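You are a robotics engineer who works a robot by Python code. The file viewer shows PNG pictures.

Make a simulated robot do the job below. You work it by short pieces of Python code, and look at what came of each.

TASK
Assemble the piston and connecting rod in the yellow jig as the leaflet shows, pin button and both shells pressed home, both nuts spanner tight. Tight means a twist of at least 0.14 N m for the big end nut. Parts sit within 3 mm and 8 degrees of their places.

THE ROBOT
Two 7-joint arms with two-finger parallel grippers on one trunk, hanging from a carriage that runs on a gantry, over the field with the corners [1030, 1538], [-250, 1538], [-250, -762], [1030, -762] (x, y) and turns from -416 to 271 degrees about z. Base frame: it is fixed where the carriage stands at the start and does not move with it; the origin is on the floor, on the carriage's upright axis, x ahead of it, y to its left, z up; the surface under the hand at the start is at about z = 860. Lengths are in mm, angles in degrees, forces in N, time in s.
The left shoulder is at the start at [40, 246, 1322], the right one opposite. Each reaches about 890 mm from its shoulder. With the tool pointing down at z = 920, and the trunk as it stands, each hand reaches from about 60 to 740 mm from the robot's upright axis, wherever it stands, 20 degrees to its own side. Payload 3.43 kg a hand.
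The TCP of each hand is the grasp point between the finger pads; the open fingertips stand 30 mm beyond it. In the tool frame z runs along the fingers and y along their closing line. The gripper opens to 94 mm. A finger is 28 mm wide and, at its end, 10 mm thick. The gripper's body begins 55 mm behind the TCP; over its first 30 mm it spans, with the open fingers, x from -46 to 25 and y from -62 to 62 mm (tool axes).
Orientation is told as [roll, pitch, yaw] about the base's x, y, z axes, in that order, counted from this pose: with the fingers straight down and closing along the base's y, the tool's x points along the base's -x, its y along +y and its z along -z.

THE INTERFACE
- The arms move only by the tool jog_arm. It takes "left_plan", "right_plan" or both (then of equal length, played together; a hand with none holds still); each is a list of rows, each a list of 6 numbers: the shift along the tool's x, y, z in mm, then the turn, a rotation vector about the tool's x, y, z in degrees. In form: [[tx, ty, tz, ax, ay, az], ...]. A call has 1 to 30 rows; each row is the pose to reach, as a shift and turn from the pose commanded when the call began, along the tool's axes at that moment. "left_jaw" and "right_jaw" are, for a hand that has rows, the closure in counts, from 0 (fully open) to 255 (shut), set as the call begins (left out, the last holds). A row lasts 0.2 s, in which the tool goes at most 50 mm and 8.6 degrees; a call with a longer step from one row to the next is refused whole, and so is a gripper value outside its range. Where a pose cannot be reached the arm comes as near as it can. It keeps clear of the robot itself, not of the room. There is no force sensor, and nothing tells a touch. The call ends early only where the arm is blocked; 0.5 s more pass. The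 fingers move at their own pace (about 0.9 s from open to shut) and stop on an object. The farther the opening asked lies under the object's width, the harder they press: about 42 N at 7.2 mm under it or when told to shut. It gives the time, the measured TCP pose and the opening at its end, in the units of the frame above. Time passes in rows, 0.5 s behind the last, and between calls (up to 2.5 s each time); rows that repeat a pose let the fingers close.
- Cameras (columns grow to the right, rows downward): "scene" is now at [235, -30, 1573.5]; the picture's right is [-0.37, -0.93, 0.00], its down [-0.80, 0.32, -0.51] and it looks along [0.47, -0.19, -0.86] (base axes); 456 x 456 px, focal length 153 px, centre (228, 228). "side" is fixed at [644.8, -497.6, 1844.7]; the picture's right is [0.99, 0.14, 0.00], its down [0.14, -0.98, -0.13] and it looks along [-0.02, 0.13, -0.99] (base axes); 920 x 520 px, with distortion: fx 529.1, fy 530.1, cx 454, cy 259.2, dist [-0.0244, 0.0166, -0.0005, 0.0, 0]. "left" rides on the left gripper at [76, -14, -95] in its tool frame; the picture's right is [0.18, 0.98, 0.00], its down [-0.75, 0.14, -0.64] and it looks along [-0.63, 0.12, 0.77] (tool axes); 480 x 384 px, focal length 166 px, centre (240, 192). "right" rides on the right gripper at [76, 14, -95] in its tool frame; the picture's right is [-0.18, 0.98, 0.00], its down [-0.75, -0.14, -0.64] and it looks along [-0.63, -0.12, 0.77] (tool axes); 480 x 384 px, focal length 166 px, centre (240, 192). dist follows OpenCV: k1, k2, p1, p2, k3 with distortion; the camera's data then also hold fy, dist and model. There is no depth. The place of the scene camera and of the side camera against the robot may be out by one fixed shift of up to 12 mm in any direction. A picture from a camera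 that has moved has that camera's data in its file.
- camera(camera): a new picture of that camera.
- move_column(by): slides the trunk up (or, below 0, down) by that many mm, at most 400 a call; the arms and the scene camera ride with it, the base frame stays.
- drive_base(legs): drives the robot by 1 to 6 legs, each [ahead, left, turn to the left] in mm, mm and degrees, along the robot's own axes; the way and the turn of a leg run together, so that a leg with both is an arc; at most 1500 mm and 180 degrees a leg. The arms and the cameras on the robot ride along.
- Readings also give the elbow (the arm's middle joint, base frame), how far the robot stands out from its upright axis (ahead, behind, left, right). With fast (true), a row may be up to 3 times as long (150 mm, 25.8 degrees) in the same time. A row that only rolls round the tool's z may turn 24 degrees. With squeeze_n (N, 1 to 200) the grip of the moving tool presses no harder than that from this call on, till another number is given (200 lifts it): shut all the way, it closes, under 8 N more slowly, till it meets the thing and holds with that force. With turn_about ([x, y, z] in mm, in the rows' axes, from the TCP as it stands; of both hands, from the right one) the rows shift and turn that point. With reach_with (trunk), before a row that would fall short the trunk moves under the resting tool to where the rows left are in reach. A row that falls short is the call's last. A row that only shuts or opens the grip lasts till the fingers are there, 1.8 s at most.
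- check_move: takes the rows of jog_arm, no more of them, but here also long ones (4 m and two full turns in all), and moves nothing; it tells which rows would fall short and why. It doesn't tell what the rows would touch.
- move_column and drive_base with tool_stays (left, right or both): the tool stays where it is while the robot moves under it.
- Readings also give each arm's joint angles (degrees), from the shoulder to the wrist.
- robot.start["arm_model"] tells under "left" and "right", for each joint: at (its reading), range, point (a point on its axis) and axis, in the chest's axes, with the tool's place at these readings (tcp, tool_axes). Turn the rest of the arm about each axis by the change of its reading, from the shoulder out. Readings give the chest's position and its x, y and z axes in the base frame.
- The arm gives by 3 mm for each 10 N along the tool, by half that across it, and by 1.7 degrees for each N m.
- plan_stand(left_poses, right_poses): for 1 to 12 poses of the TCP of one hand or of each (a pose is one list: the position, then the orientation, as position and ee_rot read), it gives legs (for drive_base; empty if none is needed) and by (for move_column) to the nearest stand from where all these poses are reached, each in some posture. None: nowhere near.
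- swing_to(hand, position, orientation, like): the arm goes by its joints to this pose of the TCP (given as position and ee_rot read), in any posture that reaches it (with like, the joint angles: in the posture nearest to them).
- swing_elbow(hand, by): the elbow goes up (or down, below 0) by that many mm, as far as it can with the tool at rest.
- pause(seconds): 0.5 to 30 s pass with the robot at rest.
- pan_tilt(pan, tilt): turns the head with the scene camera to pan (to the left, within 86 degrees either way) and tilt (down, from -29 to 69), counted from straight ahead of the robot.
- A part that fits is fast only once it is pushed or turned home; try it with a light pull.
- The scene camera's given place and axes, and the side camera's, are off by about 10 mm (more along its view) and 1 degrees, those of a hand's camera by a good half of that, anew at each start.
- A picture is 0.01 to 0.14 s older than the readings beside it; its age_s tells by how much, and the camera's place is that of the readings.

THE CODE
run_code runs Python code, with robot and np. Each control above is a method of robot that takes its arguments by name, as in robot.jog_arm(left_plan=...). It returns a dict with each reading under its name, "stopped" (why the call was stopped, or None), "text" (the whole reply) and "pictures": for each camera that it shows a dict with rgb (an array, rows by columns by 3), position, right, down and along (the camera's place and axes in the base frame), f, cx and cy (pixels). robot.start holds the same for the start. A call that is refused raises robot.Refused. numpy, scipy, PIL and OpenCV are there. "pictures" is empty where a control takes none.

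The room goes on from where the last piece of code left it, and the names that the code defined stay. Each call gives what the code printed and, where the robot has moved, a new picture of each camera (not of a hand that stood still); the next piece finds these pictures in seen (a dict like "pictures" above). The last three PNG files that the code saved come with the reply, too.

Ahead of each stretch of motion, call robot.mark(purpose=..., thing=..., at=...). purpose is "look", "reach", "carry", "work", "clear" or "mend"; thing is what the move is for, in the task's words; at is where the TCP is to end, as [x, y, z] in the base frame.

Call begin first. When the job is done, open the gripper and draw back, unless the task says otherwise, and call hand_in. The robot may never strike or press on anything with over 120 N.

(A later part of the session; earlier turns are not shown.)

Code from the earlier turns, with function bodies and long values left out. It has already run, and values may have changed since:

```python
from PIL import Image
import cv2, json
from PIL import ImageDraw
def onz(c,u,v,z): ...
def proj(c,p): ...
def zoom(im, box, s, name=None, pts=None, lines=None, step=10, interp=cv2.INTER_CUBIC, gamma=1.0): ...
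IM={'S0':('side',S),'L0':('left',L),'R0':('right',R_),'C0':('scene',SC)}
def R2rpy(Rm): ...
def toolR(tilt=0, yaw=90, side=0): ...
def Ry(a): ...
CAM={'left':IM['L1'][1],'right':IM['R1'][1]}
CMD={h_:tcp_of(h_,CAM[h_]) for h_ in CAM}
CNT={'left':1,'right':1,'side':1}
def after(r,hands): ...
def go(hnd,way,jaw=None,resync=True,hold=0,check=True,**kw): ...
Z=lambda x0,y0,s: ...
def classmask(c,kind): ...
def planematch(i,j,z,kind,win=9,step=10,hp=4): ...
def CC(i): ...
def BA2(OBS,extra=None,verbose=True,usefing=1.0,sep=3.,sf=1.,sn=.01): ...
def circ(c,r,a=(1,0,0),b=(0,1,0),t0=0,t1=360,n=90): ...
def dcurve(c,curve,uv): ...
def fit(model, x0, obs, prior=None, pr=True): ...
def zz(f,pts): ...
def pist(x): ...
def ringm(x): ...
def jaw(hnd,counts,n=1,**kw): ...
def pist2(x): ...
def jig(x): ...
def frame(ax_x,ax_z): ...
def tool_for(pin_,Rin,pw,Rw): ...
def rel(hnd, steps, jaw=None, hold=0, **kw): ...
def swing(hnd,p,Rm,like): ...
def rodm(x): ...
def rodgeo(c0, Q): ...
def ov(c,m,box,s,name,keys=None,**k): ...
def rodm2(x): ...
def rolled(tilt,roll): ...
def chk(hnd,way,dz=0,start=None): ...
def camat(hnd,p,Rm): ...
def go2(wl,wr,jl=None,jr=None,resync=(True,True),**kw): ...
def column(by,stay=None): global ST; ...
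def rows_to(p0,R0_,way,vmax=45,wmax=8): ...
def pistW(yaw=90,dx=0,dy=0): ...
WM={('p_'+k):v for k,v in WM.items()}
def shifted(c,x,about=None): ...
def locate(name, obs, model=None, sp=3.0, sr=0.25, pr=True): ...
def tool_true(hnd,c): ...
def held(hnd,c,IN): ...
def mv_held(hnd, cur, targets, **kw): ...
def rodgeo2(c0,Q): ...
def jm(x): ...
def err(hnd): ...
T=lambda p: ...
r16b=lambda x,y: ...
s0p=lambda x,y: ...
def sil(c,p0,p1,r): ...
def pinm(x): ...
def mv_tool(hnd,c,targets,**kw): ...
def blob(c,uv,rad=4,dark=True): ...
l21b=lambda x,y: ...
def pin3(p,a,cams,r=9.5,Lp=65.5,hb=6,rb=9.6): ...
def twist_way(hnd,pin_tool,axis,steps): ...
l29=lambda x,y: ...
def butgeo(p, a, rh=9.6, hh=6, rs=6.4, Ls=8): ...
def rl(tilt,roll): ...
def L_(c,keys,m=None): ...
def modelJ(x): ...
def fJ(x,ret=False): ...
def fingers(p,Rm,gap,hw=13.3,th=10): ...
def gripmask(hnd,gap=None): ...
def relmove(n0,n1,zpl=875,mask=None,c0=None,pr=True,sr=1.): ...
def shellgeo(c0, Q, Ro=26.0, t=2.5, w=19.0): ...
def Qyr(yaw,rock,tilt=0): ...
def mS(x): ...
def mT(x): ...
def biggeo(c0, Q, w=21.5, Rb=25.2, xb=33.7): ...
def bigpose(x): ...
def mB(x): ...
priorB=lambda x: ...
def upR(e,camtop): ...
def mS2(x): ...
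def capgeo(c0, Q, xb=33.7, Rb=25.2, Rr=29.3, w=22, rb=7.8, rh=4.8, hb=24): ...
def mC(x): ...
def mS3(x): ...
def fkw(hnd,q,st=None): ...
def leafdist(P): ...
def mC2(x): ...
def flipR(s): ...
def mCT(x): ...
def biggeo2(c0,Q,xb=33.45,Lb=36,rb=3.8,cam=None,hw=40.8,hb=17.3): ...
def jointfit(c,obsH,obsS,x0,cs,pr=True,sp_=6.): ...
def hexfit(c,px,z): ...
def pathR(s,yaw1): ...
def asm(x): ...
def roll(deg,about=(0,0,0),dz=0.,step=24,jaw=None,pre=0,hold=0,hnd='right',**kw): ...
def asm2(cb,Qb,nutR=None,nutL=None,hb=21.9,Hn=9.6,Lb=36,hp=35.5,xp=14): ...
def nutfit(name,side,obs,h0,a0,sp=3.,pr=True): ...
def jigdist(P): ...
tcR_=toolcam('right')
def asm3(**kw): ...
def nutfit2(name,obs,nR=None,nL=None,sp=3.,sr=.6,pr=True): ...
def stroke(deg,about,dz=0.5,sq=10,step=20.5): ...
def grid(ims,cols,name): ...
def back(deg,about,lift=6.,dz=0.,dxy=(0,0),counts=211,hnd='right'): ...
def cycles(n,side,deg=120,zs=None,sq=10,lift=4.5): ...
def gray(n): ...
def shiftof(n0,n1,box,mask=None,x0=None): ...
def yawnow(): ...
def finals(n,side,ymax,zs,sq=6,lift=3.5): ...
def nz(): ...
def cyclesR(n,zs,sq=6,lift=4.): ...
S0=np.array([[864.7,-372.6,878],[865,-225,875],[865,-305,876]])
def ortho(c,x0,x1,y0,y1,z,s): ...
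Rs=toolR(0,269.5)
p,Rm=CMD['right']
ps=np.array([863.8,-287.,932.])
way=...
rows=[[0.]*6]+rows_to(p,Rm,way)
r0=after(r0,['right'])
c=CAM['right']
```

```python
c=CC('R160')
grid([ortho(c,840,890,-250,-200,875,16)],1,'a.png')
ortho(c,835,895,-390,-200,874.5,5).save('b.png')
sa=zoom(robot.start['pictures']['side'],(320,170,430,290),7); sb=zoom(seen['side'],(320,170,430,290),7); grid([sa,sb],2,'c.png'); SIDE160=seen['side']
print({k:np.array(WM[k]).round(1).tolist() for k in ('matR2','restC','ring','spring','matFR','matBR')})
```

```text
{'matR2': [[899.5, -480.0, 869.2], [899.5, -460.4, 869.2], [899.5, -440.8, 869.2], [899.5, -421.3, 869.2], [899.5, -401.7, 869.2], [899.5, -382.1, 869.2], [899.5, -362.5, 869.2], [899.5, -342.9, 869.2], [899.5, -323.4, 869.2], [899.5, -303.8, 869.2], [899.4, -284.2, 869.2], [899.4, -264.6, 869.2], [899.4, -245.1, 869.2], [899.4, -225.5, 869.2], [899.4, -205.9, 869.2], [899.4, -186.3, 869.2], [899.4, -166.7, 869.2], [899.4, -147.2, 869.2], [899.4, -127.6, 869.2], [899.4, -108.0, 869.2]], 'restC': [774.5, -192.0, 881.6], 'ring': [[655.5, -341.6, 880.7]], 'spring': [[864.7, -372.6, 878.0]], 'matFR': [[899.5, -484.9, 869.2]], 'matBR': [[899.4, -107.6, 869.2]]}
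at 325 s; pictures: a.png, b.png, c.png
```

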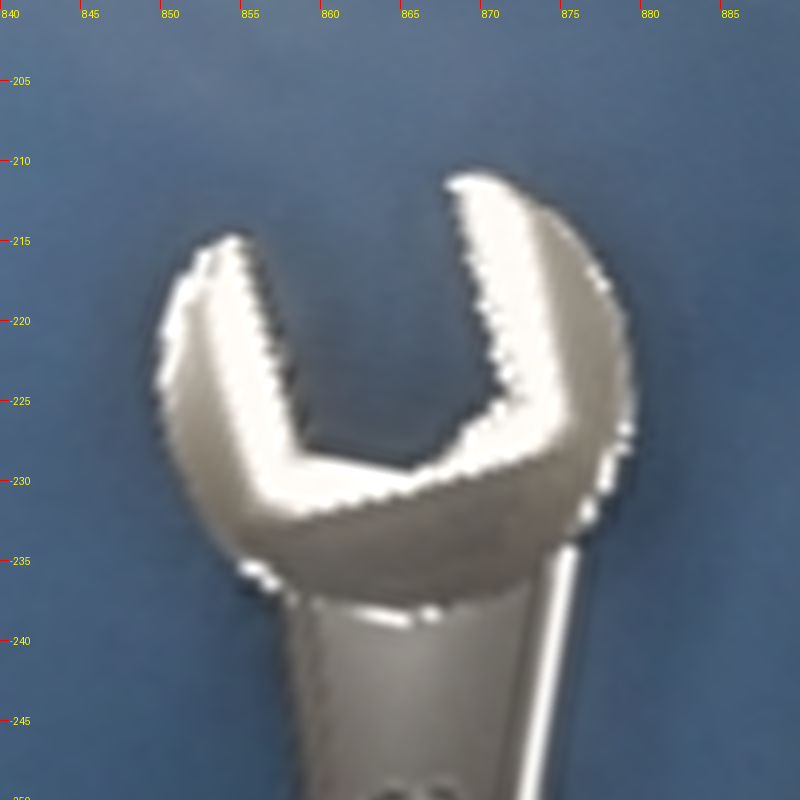

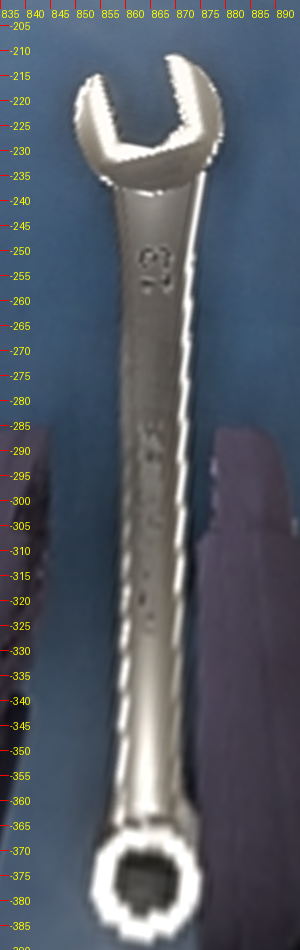

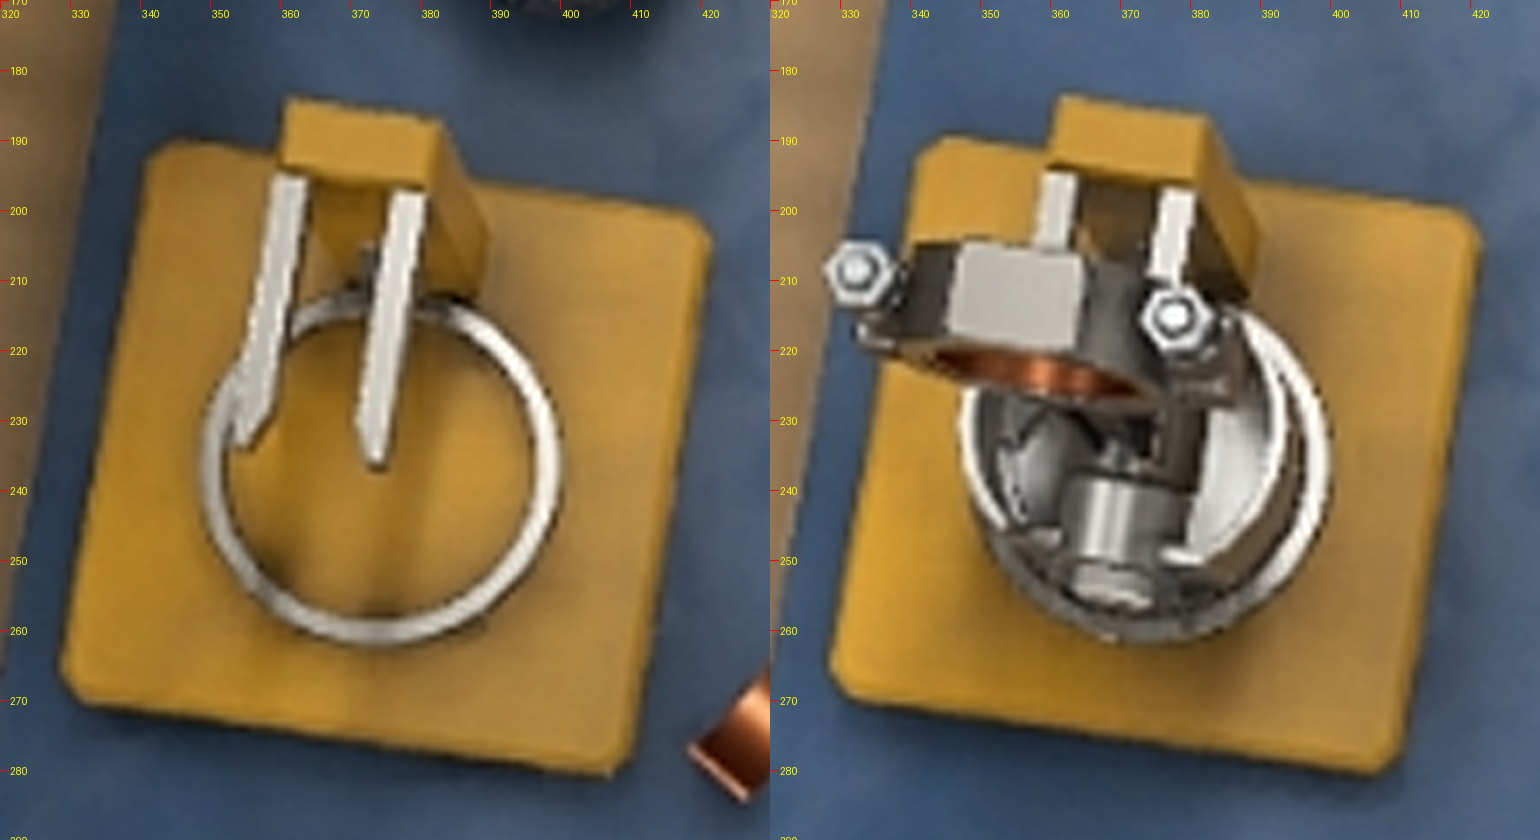

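```python
c=CC('R160')
grid([zoom(c,(80,200,120,240),12,step=5,pts=proj(c,WM['ring'])),zoom(c,(235,195,275,235),12,step=5,pts=proj(c,WM['spring'])),zoom(c,(40,15,130,105),5.33,step=10,pts=proj(c,np.array([WM['restC']]))),zoom(c,(255,0,295,40),12,step=5,lines=[proj(c,WM['matR2'])]),zoom(c,(260,120,300,160),12,step=5,lines=[proj(c,WM['matR2'])]),zoom(c,(20,235,110,325),5.33,step=10,lines=[proj(c,WM['matF2'])])],3,'a.png')
```

```text
at 325 s; pictures: a.png
```

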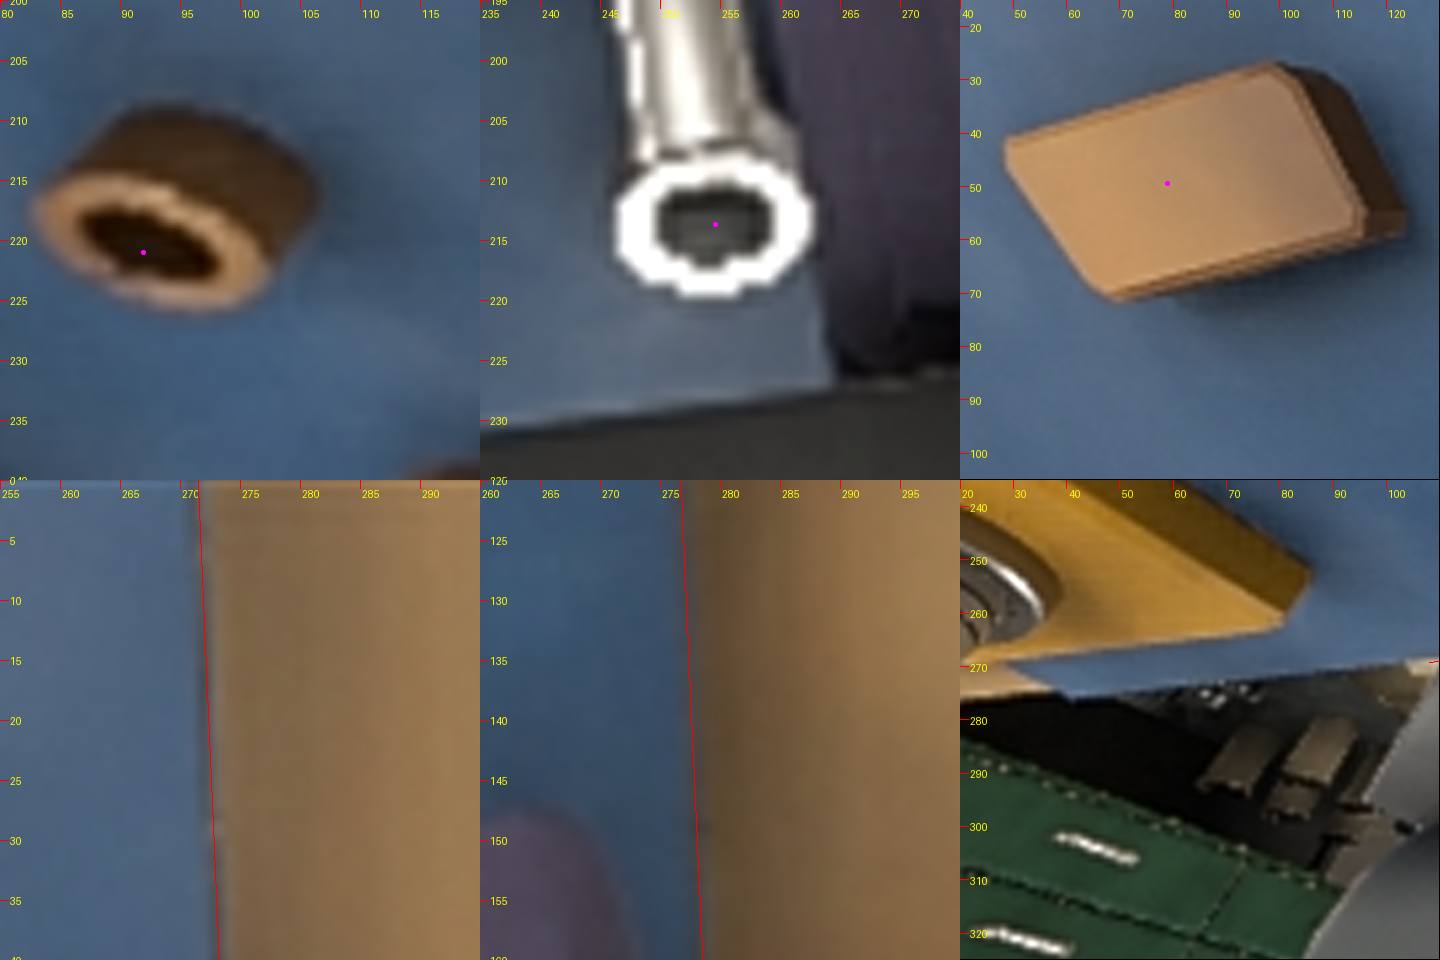

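```python
cR=locate('R160',[('ring',[(92.5,220.2)]),('spring',[(254.6,213.7)]),('restC',[(81.5,48.8)]),('matR2',[(271.9,2),(273.4,38),(277.4,122),(278.8,158)]),('matF2',[(60,274.3),(100,269.5)])])
p,Rm=tool_true('right',cR); print(p,R2rpy(Rm))
# shank's middle line, from its two edges
f=Z(130,0,4); E=np.array([onz(cR,*f(*q),873.5) for q in [(398,470),(468,470),(424,590),(487,590),(455,740),(508,740)]]); M=(E[0::2]+E[1::2])/2; print(M,np.linalg.norm(E[0::2]-E[1::2],axis=1))
k=np.polyfit(M[:,1],M[:,0],1); print(k,np.polyval(k,-287))
```

```text
R160 shift [-0.89 -0.88  1.74  0.49 -0.12  0.33] sd [0.65 0.81 0.4  0.23 0.21 0.17] rms [0.79, 0.17, 0.08, 0.37, 33.52]
[ 863.03 -286.49  932.2 ] [  0.15   0.42 -90.17]
[[ 866.   -254.29  873.5 ]
 [ 866.21 -282.34  873.5 ]
 [ 865.96 -328.78  873.5 ]] [15.11 15.28 15.2 ]
[  0.   866.35] 866.0573055236973
at 325 s; pictures: none, as the robot has not moved
```

```python
cR=locate('R160',[('ring',[(92.5,220.2)]),('spring',[(254.6,213.7)]),('restC',[(81.5,48.8)]),('matR2',[(271.9,2),(273.4,38),(277.4,122),(278.8,158)])])
p,Rm=tool_true('right',cR); print(p,R2rpy(Rm))
ortho(cR,845,885,-320,-255,873.5,14).save('a.png')
```

```text
R160 shift [-0.21 -0.87  1.43  0.34  0.1   0.08] sd [0.56 0.72 0.4  0.22 0.18 0.1 ] rms [0.01, 0.22, 0.12, 0.18]
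[ 863.03 -286.66  932.11] [ -0.08   0.28 -90.42]
at 325 s; pictures: a.png
```

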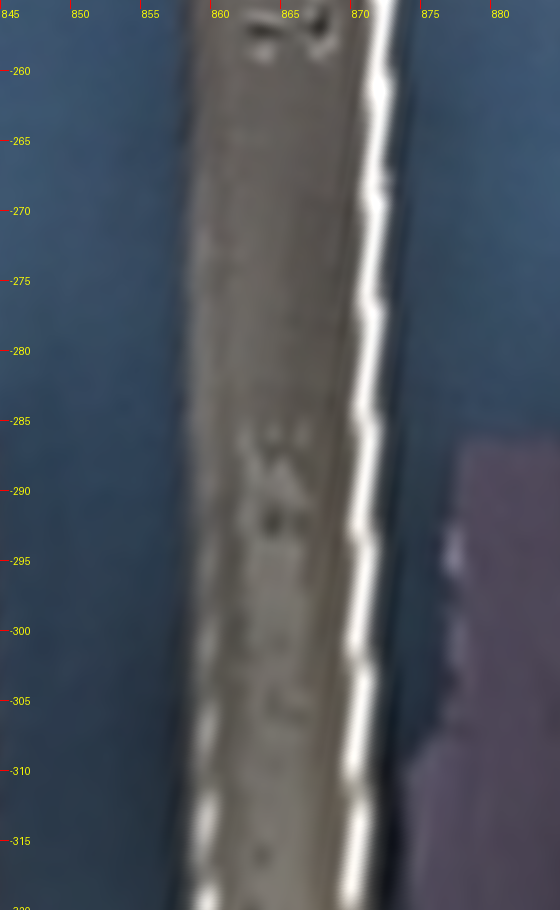

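```python
r=rel('right',[((1.7,-0.3,-22),22),((1.7,-0.3,-31.8),5)])
c=CAM['right']; a=zoom(c,(170,0,300,240),4)
c2=locate('R%d'%CNT['right'],[]) if False else None
c1,d=relmove('R160','R%d'%CNT['right'],zpl=872,c0=cR,sr=.2)
a.save('a.png'); print(proj(c,WM['ring']),proj(c,WM['spring']))
```

```text
R161 t 326.0 stop None tcp [ 864.19 -285.1   902.75] rpy [ -0.05   0.07 -90.56] err [-1.31  2.2   2.55] [ 0.07  0.05 -0.06] gap 25.9 q [54.1, 22.9, -126.4, 39.5, -31.6, 9.8, -56.1]
cam moved [  0.62   1.64 -30.5   -0.45  -0.4   -0.04] tcp moved [  1.2    0.93 -29.99] n 56 med 0.85
[[ 79.95 239.72]] [[254.53 232.92]]
at 326 s; pictures: scene, right, side, a.png
```

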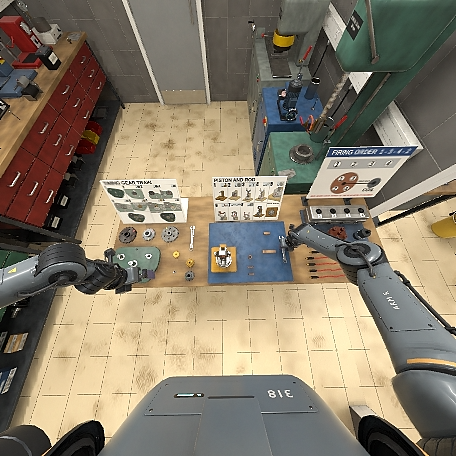

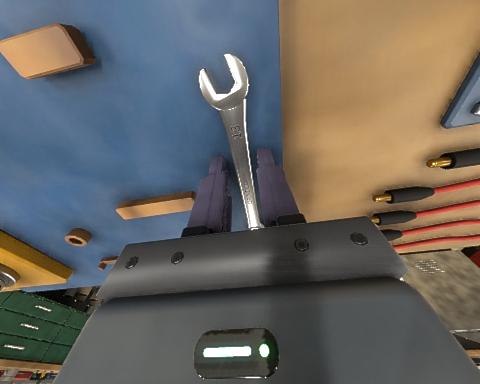

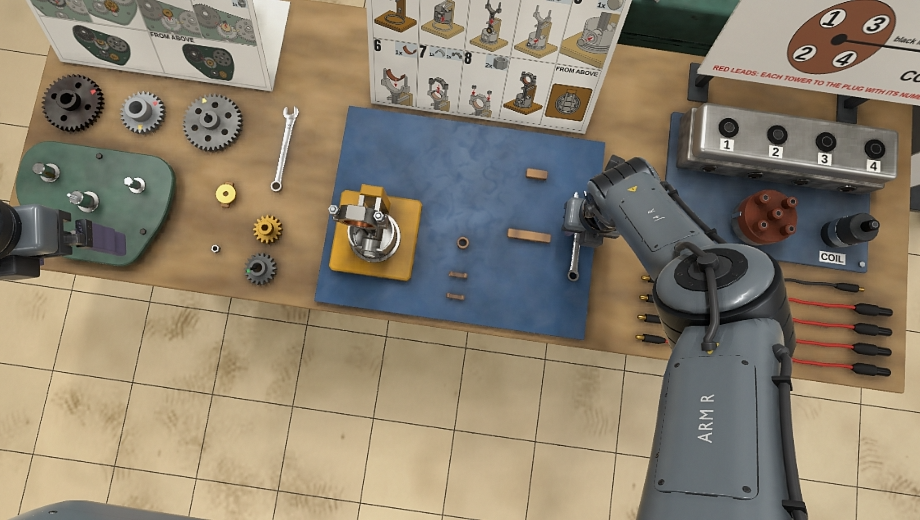

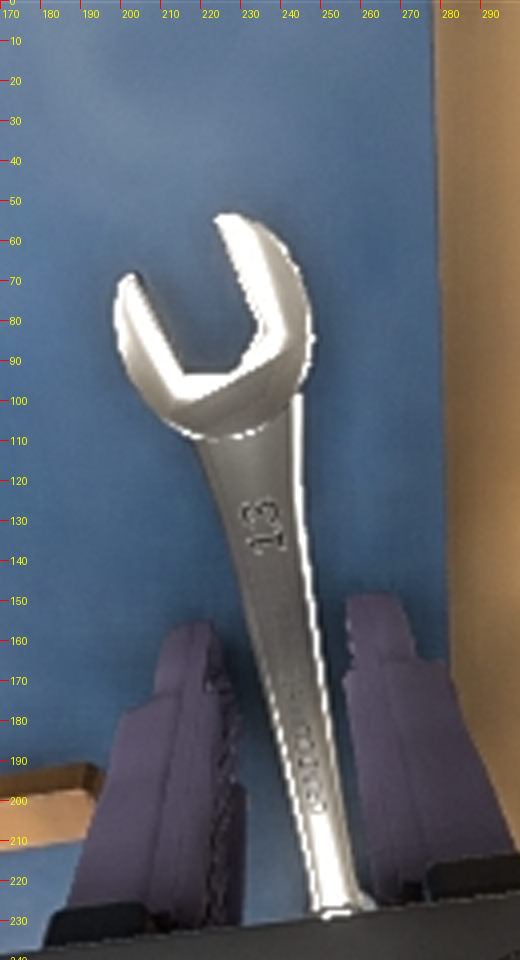

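```python
c=CC('R161')
grid([zoom(c,(60,220,100,260),12,step=5,pts=proj(c,WM['ring'])),zoom(c,(0,10,100,110),4.8,step=10,pts=proj(c,np.array([WM['restC']]))),zoom(c,(260,0,300,40),12,step=5,lines=[proj(c,WM['matR2'])]),zoom(c,(260,120,300,160),12,step=5,lines=[proj(c,WM['matR2'])])],4,'a.png')
grid([ortho(cR,845,885,-250,-205,875,14),ortho(c,845,885,-250,-205,875,14)],2,'b.png')
grid([ortho(cR,740,840,-335,-170,881.6,5),ortho(c,740,840,-335,-170,881.6,5)],2,'c.png')
```

```text
at 326 s; pictures: a.png, b.png, c.png
```

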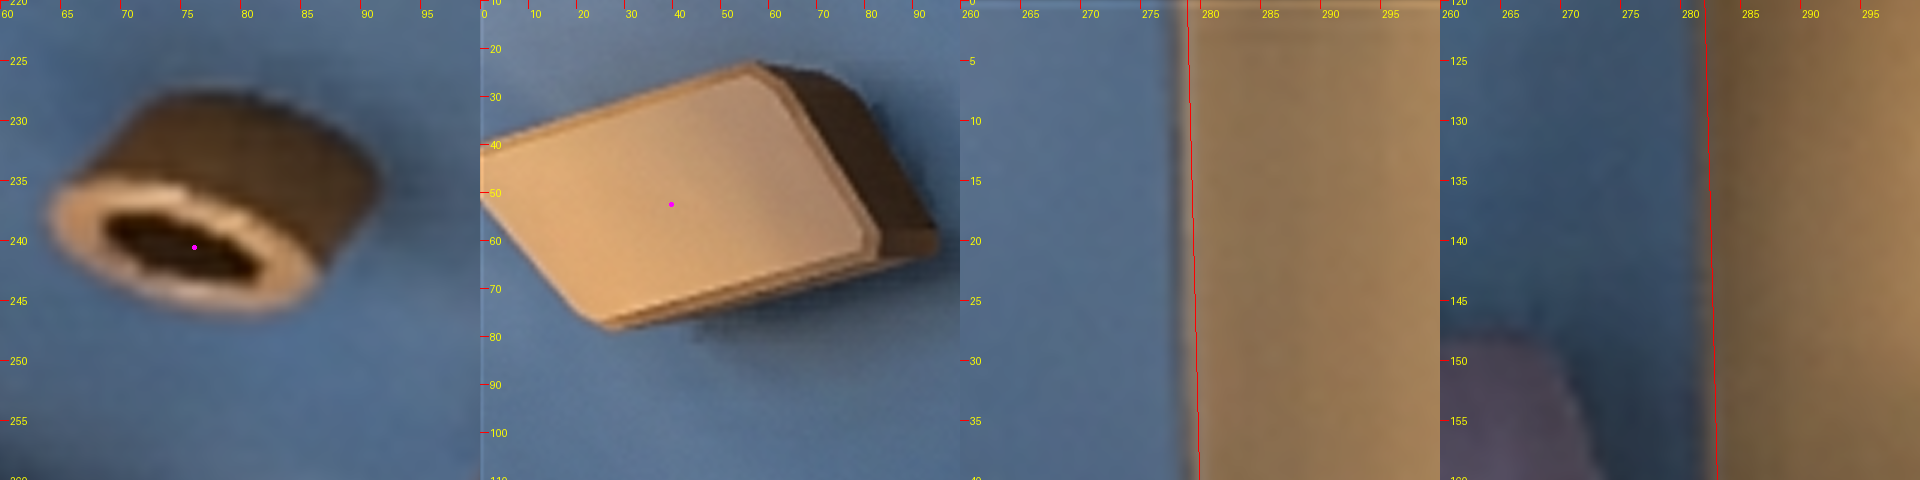

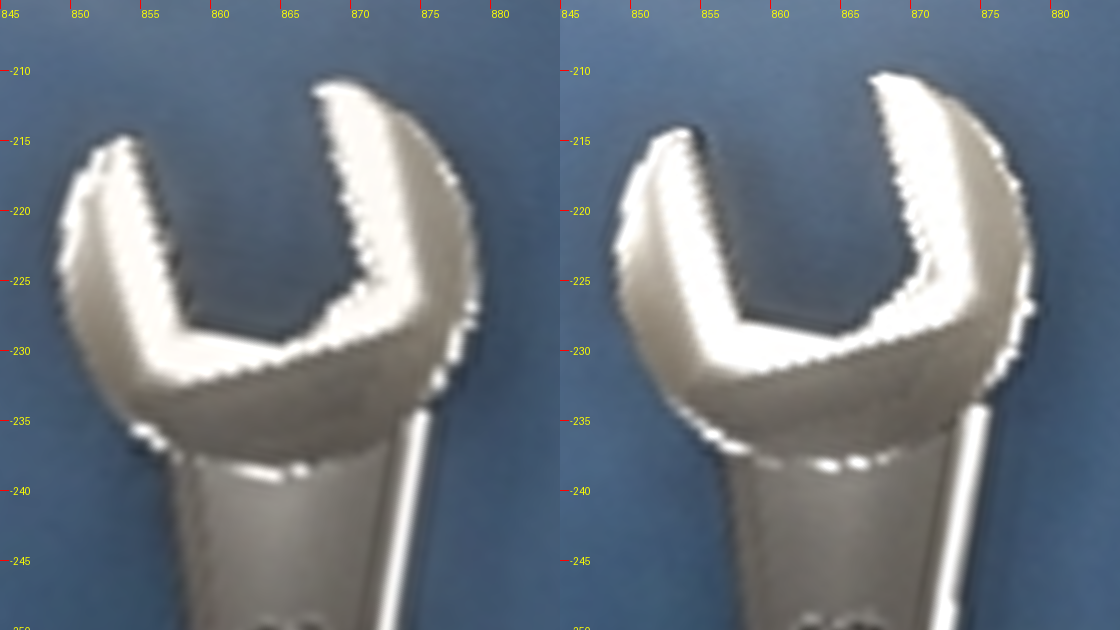

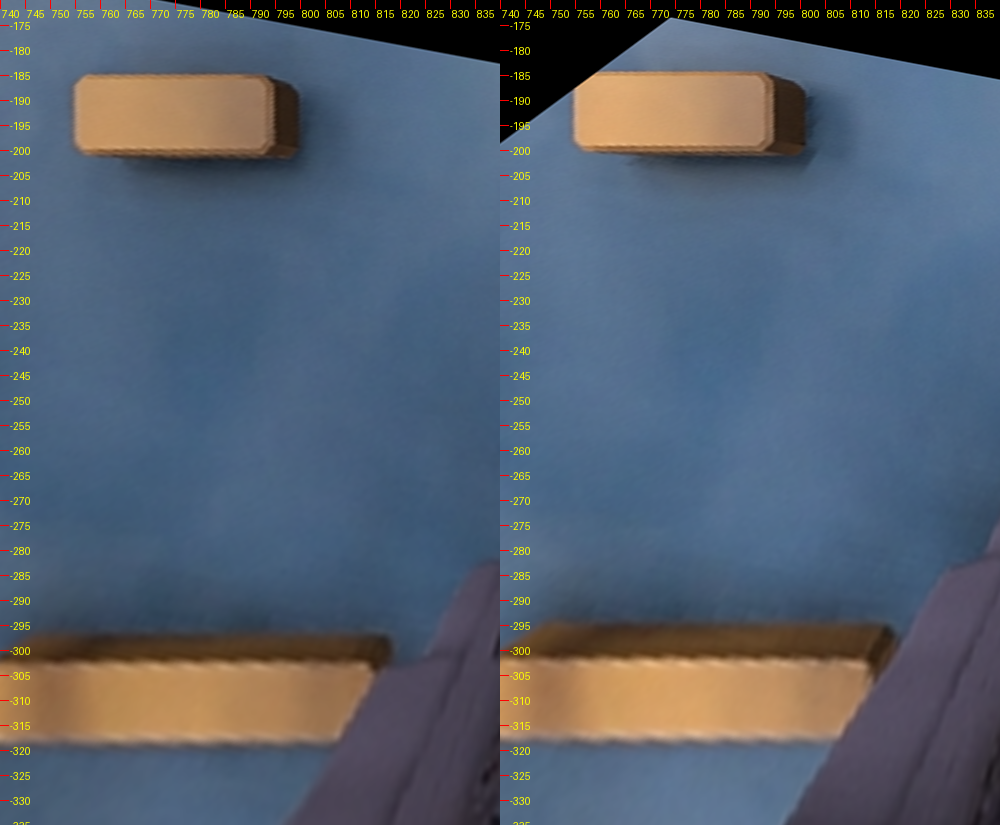

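```python
r=rel('right',[((0.5,0,-1.7),2)])
c1,d=relmove('R161','R%d'%CNT['right'],zpl=872,sr=.2)
```

```text
R162 t 326.6 stop None tcp [ 864.23 -285.01  902.75] rpy [ -0.04   0.06 -90.56] err [-1.77  2.29  4.25] [ 0.06  0.04 -0.06] gap 25.9 q [54.1, 22.9, -126.4, 39.5, -31.6, 9.8, -56.1]
cam moved [-0.09  0.01 -0.01 -0.01 -0.03  0.  ] tcp moved [-0.03  0.   -0.01] n 47 med 0.02
at 327 s; pictures: scene, side
```

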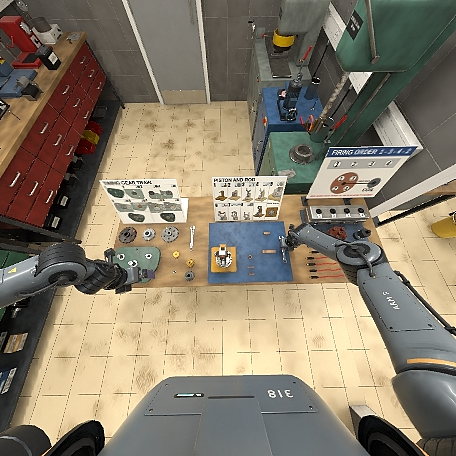

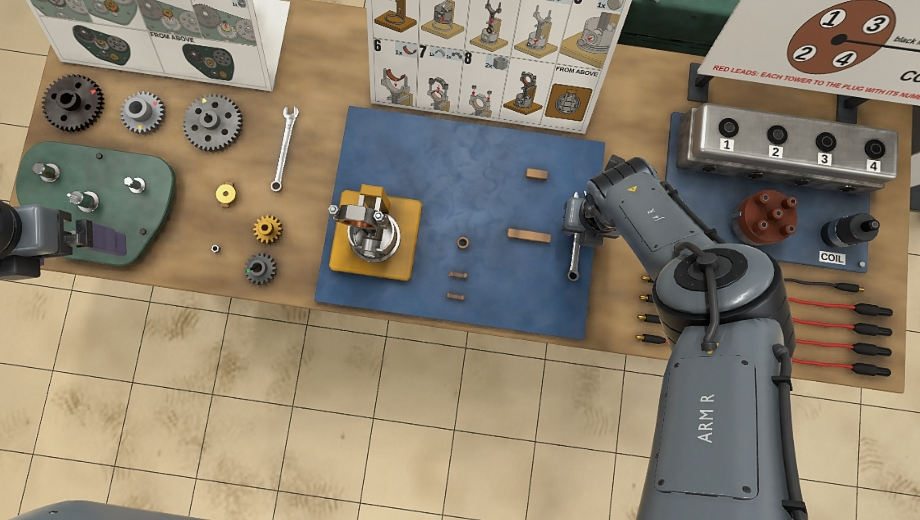

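```python
r=rel('right',[((-1.0,0,4.8),5)])
print(relmove('R162','R%d'%CNT['right'],zpl=872,sr=.2)[1])
r=jaw('right',255,squeeze_n=42)
n='R%d'%CNT['right']; c=CAM['right']
zoom(c,(170,30,300,240),4,'a.png')
```

```text
R163 t 327.0 stop None tcp [ 865.29 -286.72  902.66] rpy [  0.12  -0.05 -90.49] err [ 0.29  0.58 -0.64] [-0.05 -0.11  0.01] gap 26.0 q [54.4, 23.4, -126.3, 40.5, -31.7, 9.3, -56.1]
cam moved [ 0.09 -0.84  0.55 -0.12  0.06  0.09] tcp moved [ 0.12 -1.05  0.73] n 49 med 0.15
[ 0.12 -1.05  0.73]
R164 t 327.8 stop None tcp [ 865.16 -286.6   902.84] rpy [  0.1   -0.03 -90.49] err [ 0.16  0.7  -0.46] [-0.03 -0.1   0.01] gap 13.2 q [54.3, 23.4, -126.3, 40.4, -31.6, 9.3, -56.1]
at 328 s; pictures: scene, right, side, a.png
```

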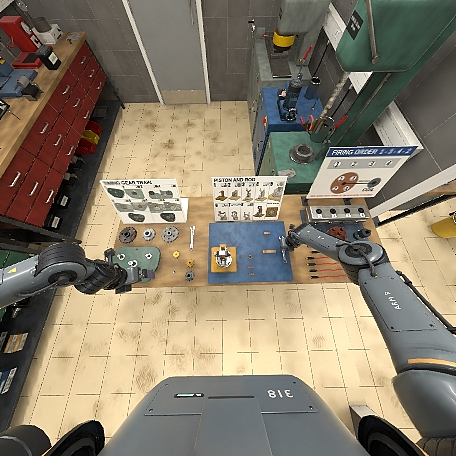

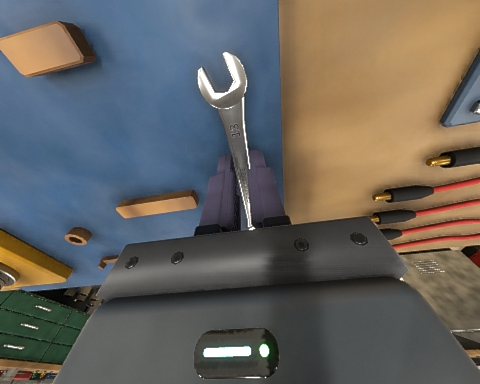

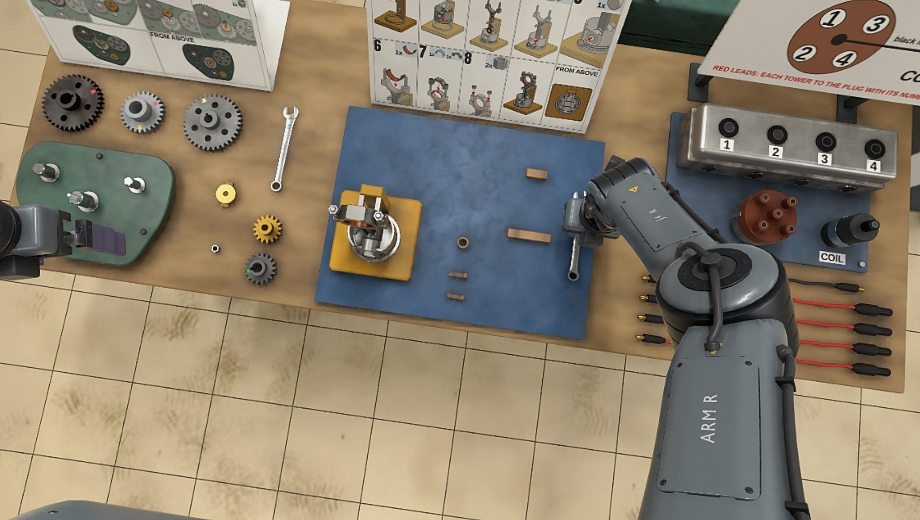

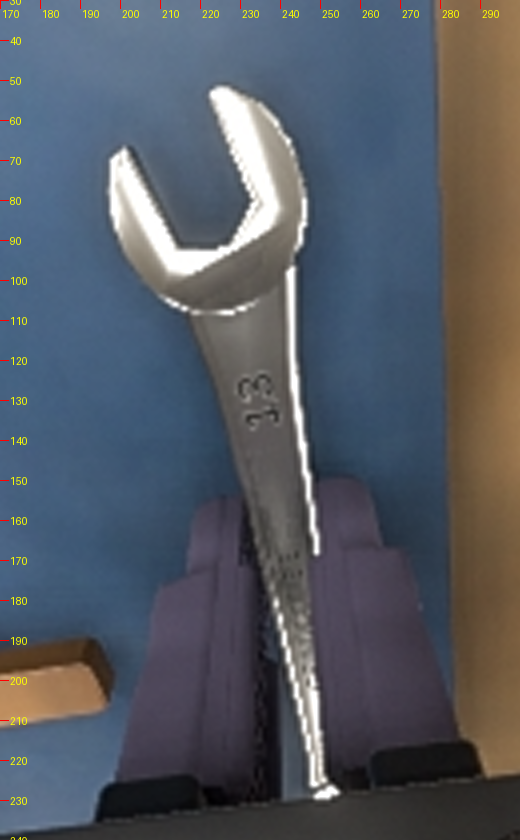

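```python
def tortho(n,x0,x1,y0,y1,z,s,lines=(),gamma=1.):
    # plan view in the tool frame: tool x up, tool y to the right
    Y,X=np.meshgrid(np.arange(y0,y1,1/s),np.arange(x1,x0,-1/s)); uv=proj(tcR_,np.c_[X.ravel(),Y.ravel(),np.full(X.size,z)]).astype(np.float32)
    im=cv2.remap(np.ascontiguousarray(IM[n][1]['rgb']),uv[:,0].reshape(X.shape),uv[:,1].reshape(X.shape),cv2.INTER_CUBIC)
    if gamma!=1: im=(255*(im/255.)**gamma).astype(np.uint8)
    I=Image.fromarray(im); d=ImageDraw.Draw(I)
    for y in range(int(np.ceil(y0/5)*5),int(y1),5): d.line([((y-y0)*s,0),((y-y0)*s,8)],fill=(255,0,0)); d.text(((y-y0)*s+2,8),str(y),fill=(255,255,0))
    for x in range(int(np.ceil(x0/5)*5),int(x1),5): d.line([(0,(x1-x)*s),(8,(x1-x)*s)],fill=(255,0,0)); d.text((10,(x1-x)*s-5),str(x),fill=(255,255,0))
    for i,l in enumerate(lines): d.line([((q[1]-y0)*s,(x1-q[0])*s) for q in l],fill=[(255,0,0),(0,255,0),(255,0,255),(0,255,255)][i%4],width=1)
    return I
def hexl(cx,cy,a,r=7.5): th=np.radians(a+60*np.arange(7)); return np.c_[cx+r*np.cos(th),cy+r*np.sin(th)]
tortho('R164',42,84,-21,21,28.5,20,lines=[hexl(64.6,-0.6,-15)]).save('a.png')
```

```text
at 328 s; pictures: a.png
```

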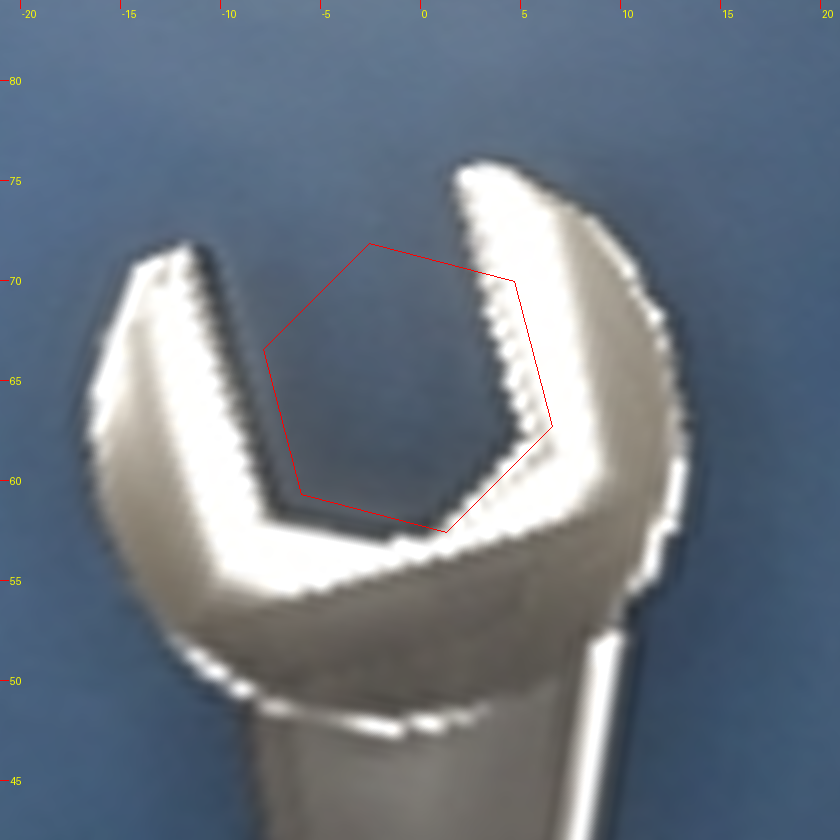

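```python
JU=np.array([np.cos(np.radians(15)),-np.sin(np.radians(15)),0]); JN=np.array([np.sin(np.radians(15)),np.cos(np.radians(15)),0])
def jawpt(u,n=14.43): return u*JU+n*JN
SP_PICK=(CMD['right'][0].copy(),CMD['right'][1].copy())
R2=toolR(0,358); nRw=np.array([527.,-355.5,0])
pt=nRw-R2@jawpt(86); pt[2]=1117.
robot.mark(purpose='carry',thing='spanner',at=(nRw-R2@jawpt(65)+[0,0,1117]).tolist())
p,Rm=CMD['right']
way=[(p+[0,0,12],Rm,12),(p+[-5,-3,60],toolR(0,276),40),(np.array([765,-320,1075.]),toolR(0,325),42,8.3),(pt+[35,3,12],toolR(0,355),42,8.3),(pt,R2,14)]
print(pt,chk('right',way))
r=go('right',way,resync=False)
n='R%d'%CNT['right']
tortho(n,42,102,-30,22,29,14,lines=[hexl(*jawpt(86)[:2],-15)]).save('a.png')
```

```text
[ 614.04 -350.21 1117.  ] (6, 'every row is in reach')
R165 t 331.5 stop None tcp [ 611.92 -349.56 1116.67] rpy [-0.32 -0.2  -2.09] err [-2.12  0.65 -0.33] [-0.33 -0.19 -0.09] gap 13.1 q [82.0, 17.9, -122.3, 97.6, -56.5, -11.8, -100.1]
at 331 s; pictures: scene, right, side, a.png
```

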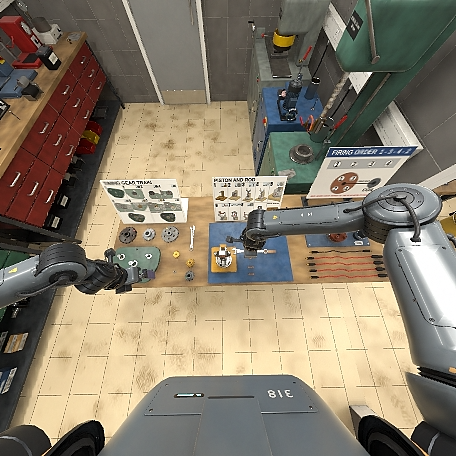

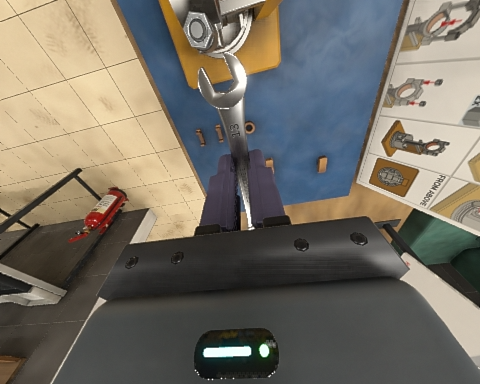

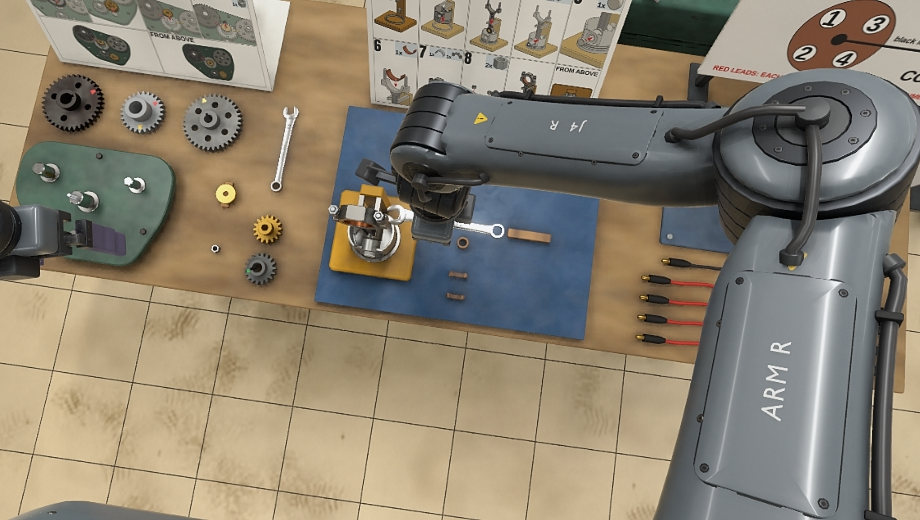

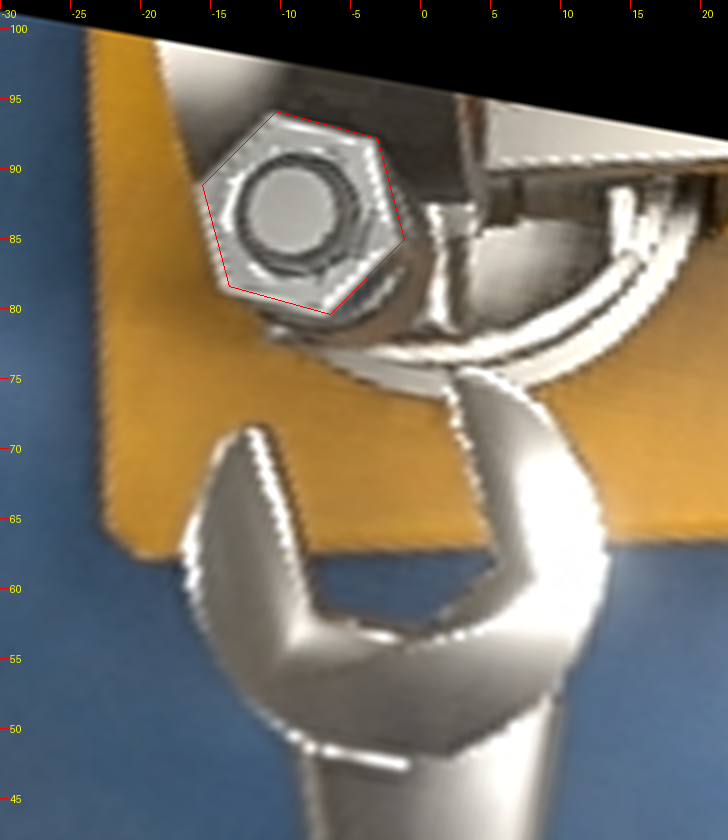

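```python
c=CC('R165')
grid([zoom(CC(n),(225,150,275,235),8,step=5) for n in ('R164','R165')]+[zoom(c,(235,112,285,197),8,step=5,pts=proj(c,WM['ring'])),zoom(c,(305,140,355,225),8,step=5,pts=proj(c,np.array([WM['restC'],WM['matBR'][0]])))],4,'a.png')
tortho('R165',76,98,-20,4,29,36,lines=[hexl(*jawpt(86)[:2],-15)]).save('b.png')
zoom(c,(90,0,450,230),3,'c.png',step=20,lines=[proj(c,WM[k]) for k in('matF2','matB2','matR2')])
```

```text
at 331 s; pictures: a.png, b.png, c.png
```

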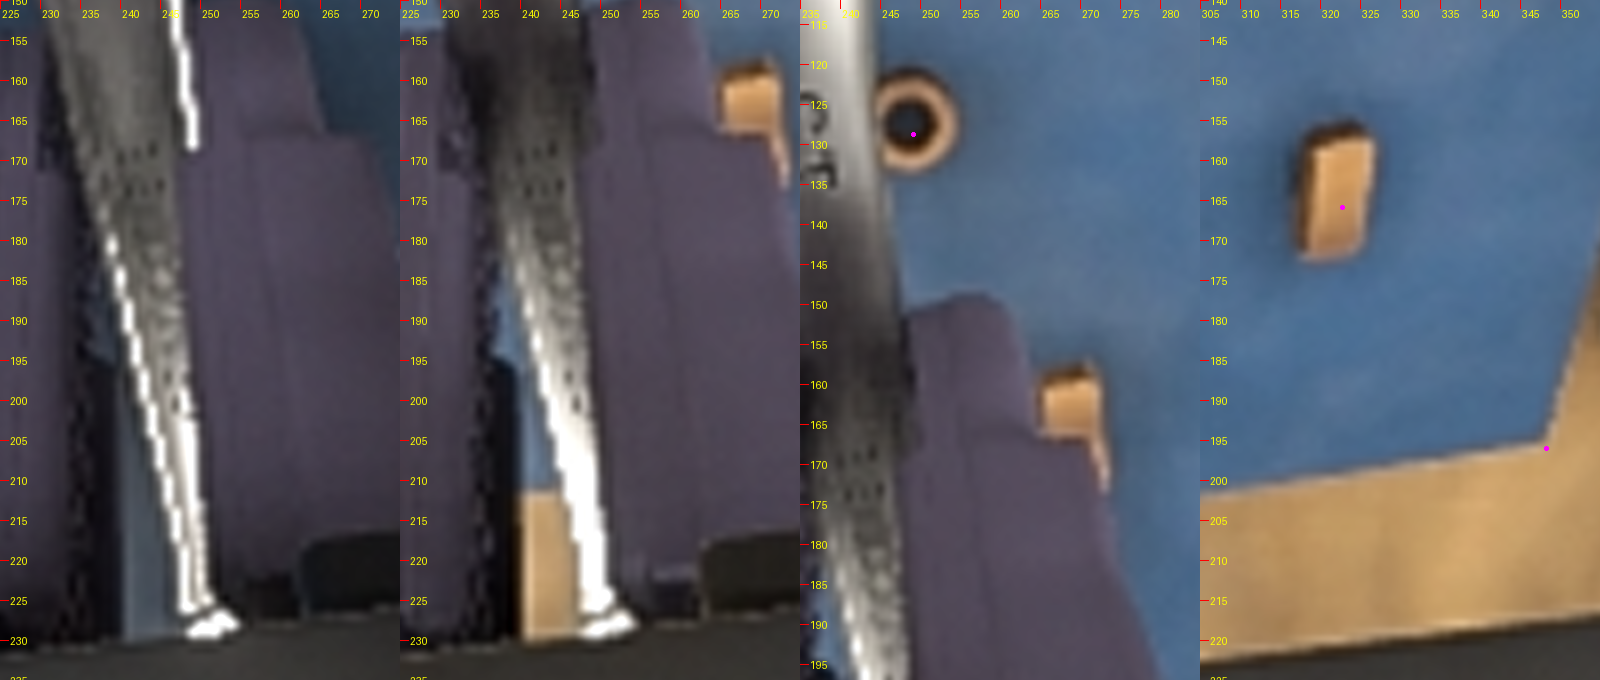

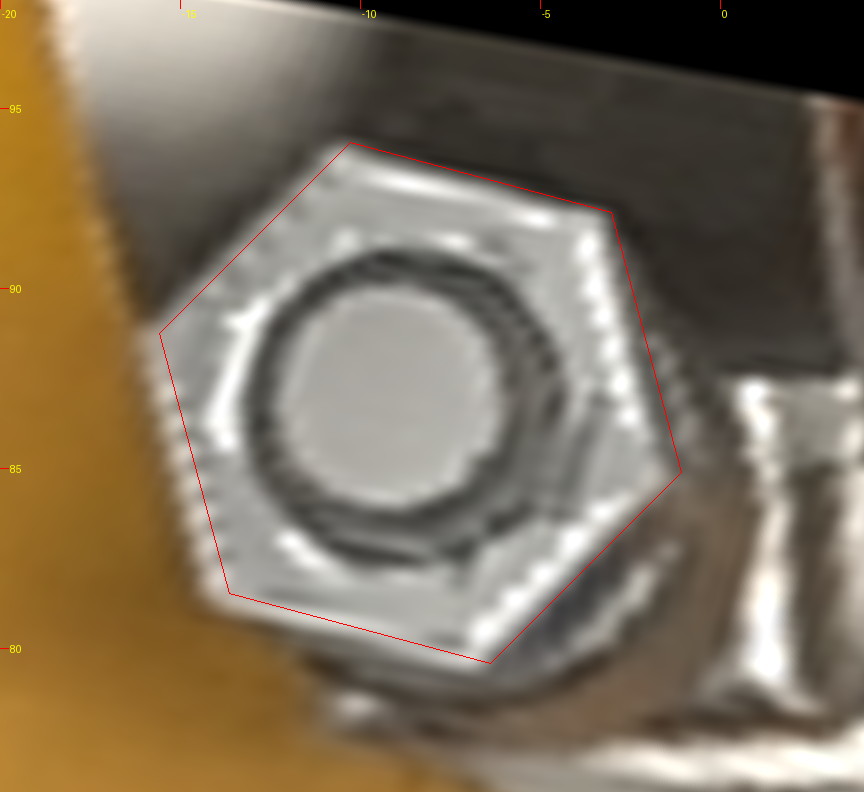

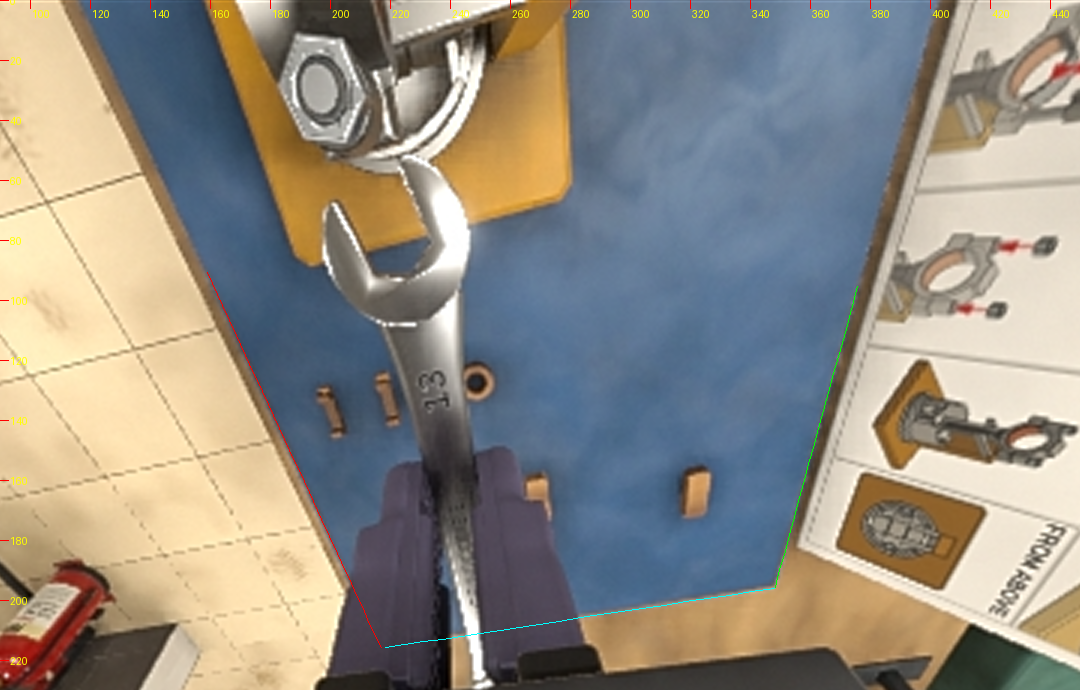

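```python
p,Rm=CMD['right']; d=Rm@(20.8*JU-0.4*JN)
r=rel('right',[(d*0.55,4),(d,2.5)])
n='R%d'%CNT['right']
tortho(n,42,98,-30,26,29,15,lines=[hexl(*jawpt(65)[:2],-15)]).save('a.png')
```

```text
R166 t 333.2 stop None tcp [ 592.38 -354.33 1117.52] rpy [-0.16 -0.04 -2.04] err [-1.48  0.95  0.52] [-0.16 -0.04 -0.04] gap 13.1 q [81.4, 15.2, -121.3, 97.0, -57.6, -11.9, -97.9]
at 333 s; pictures: scene, right, side, a.png
```

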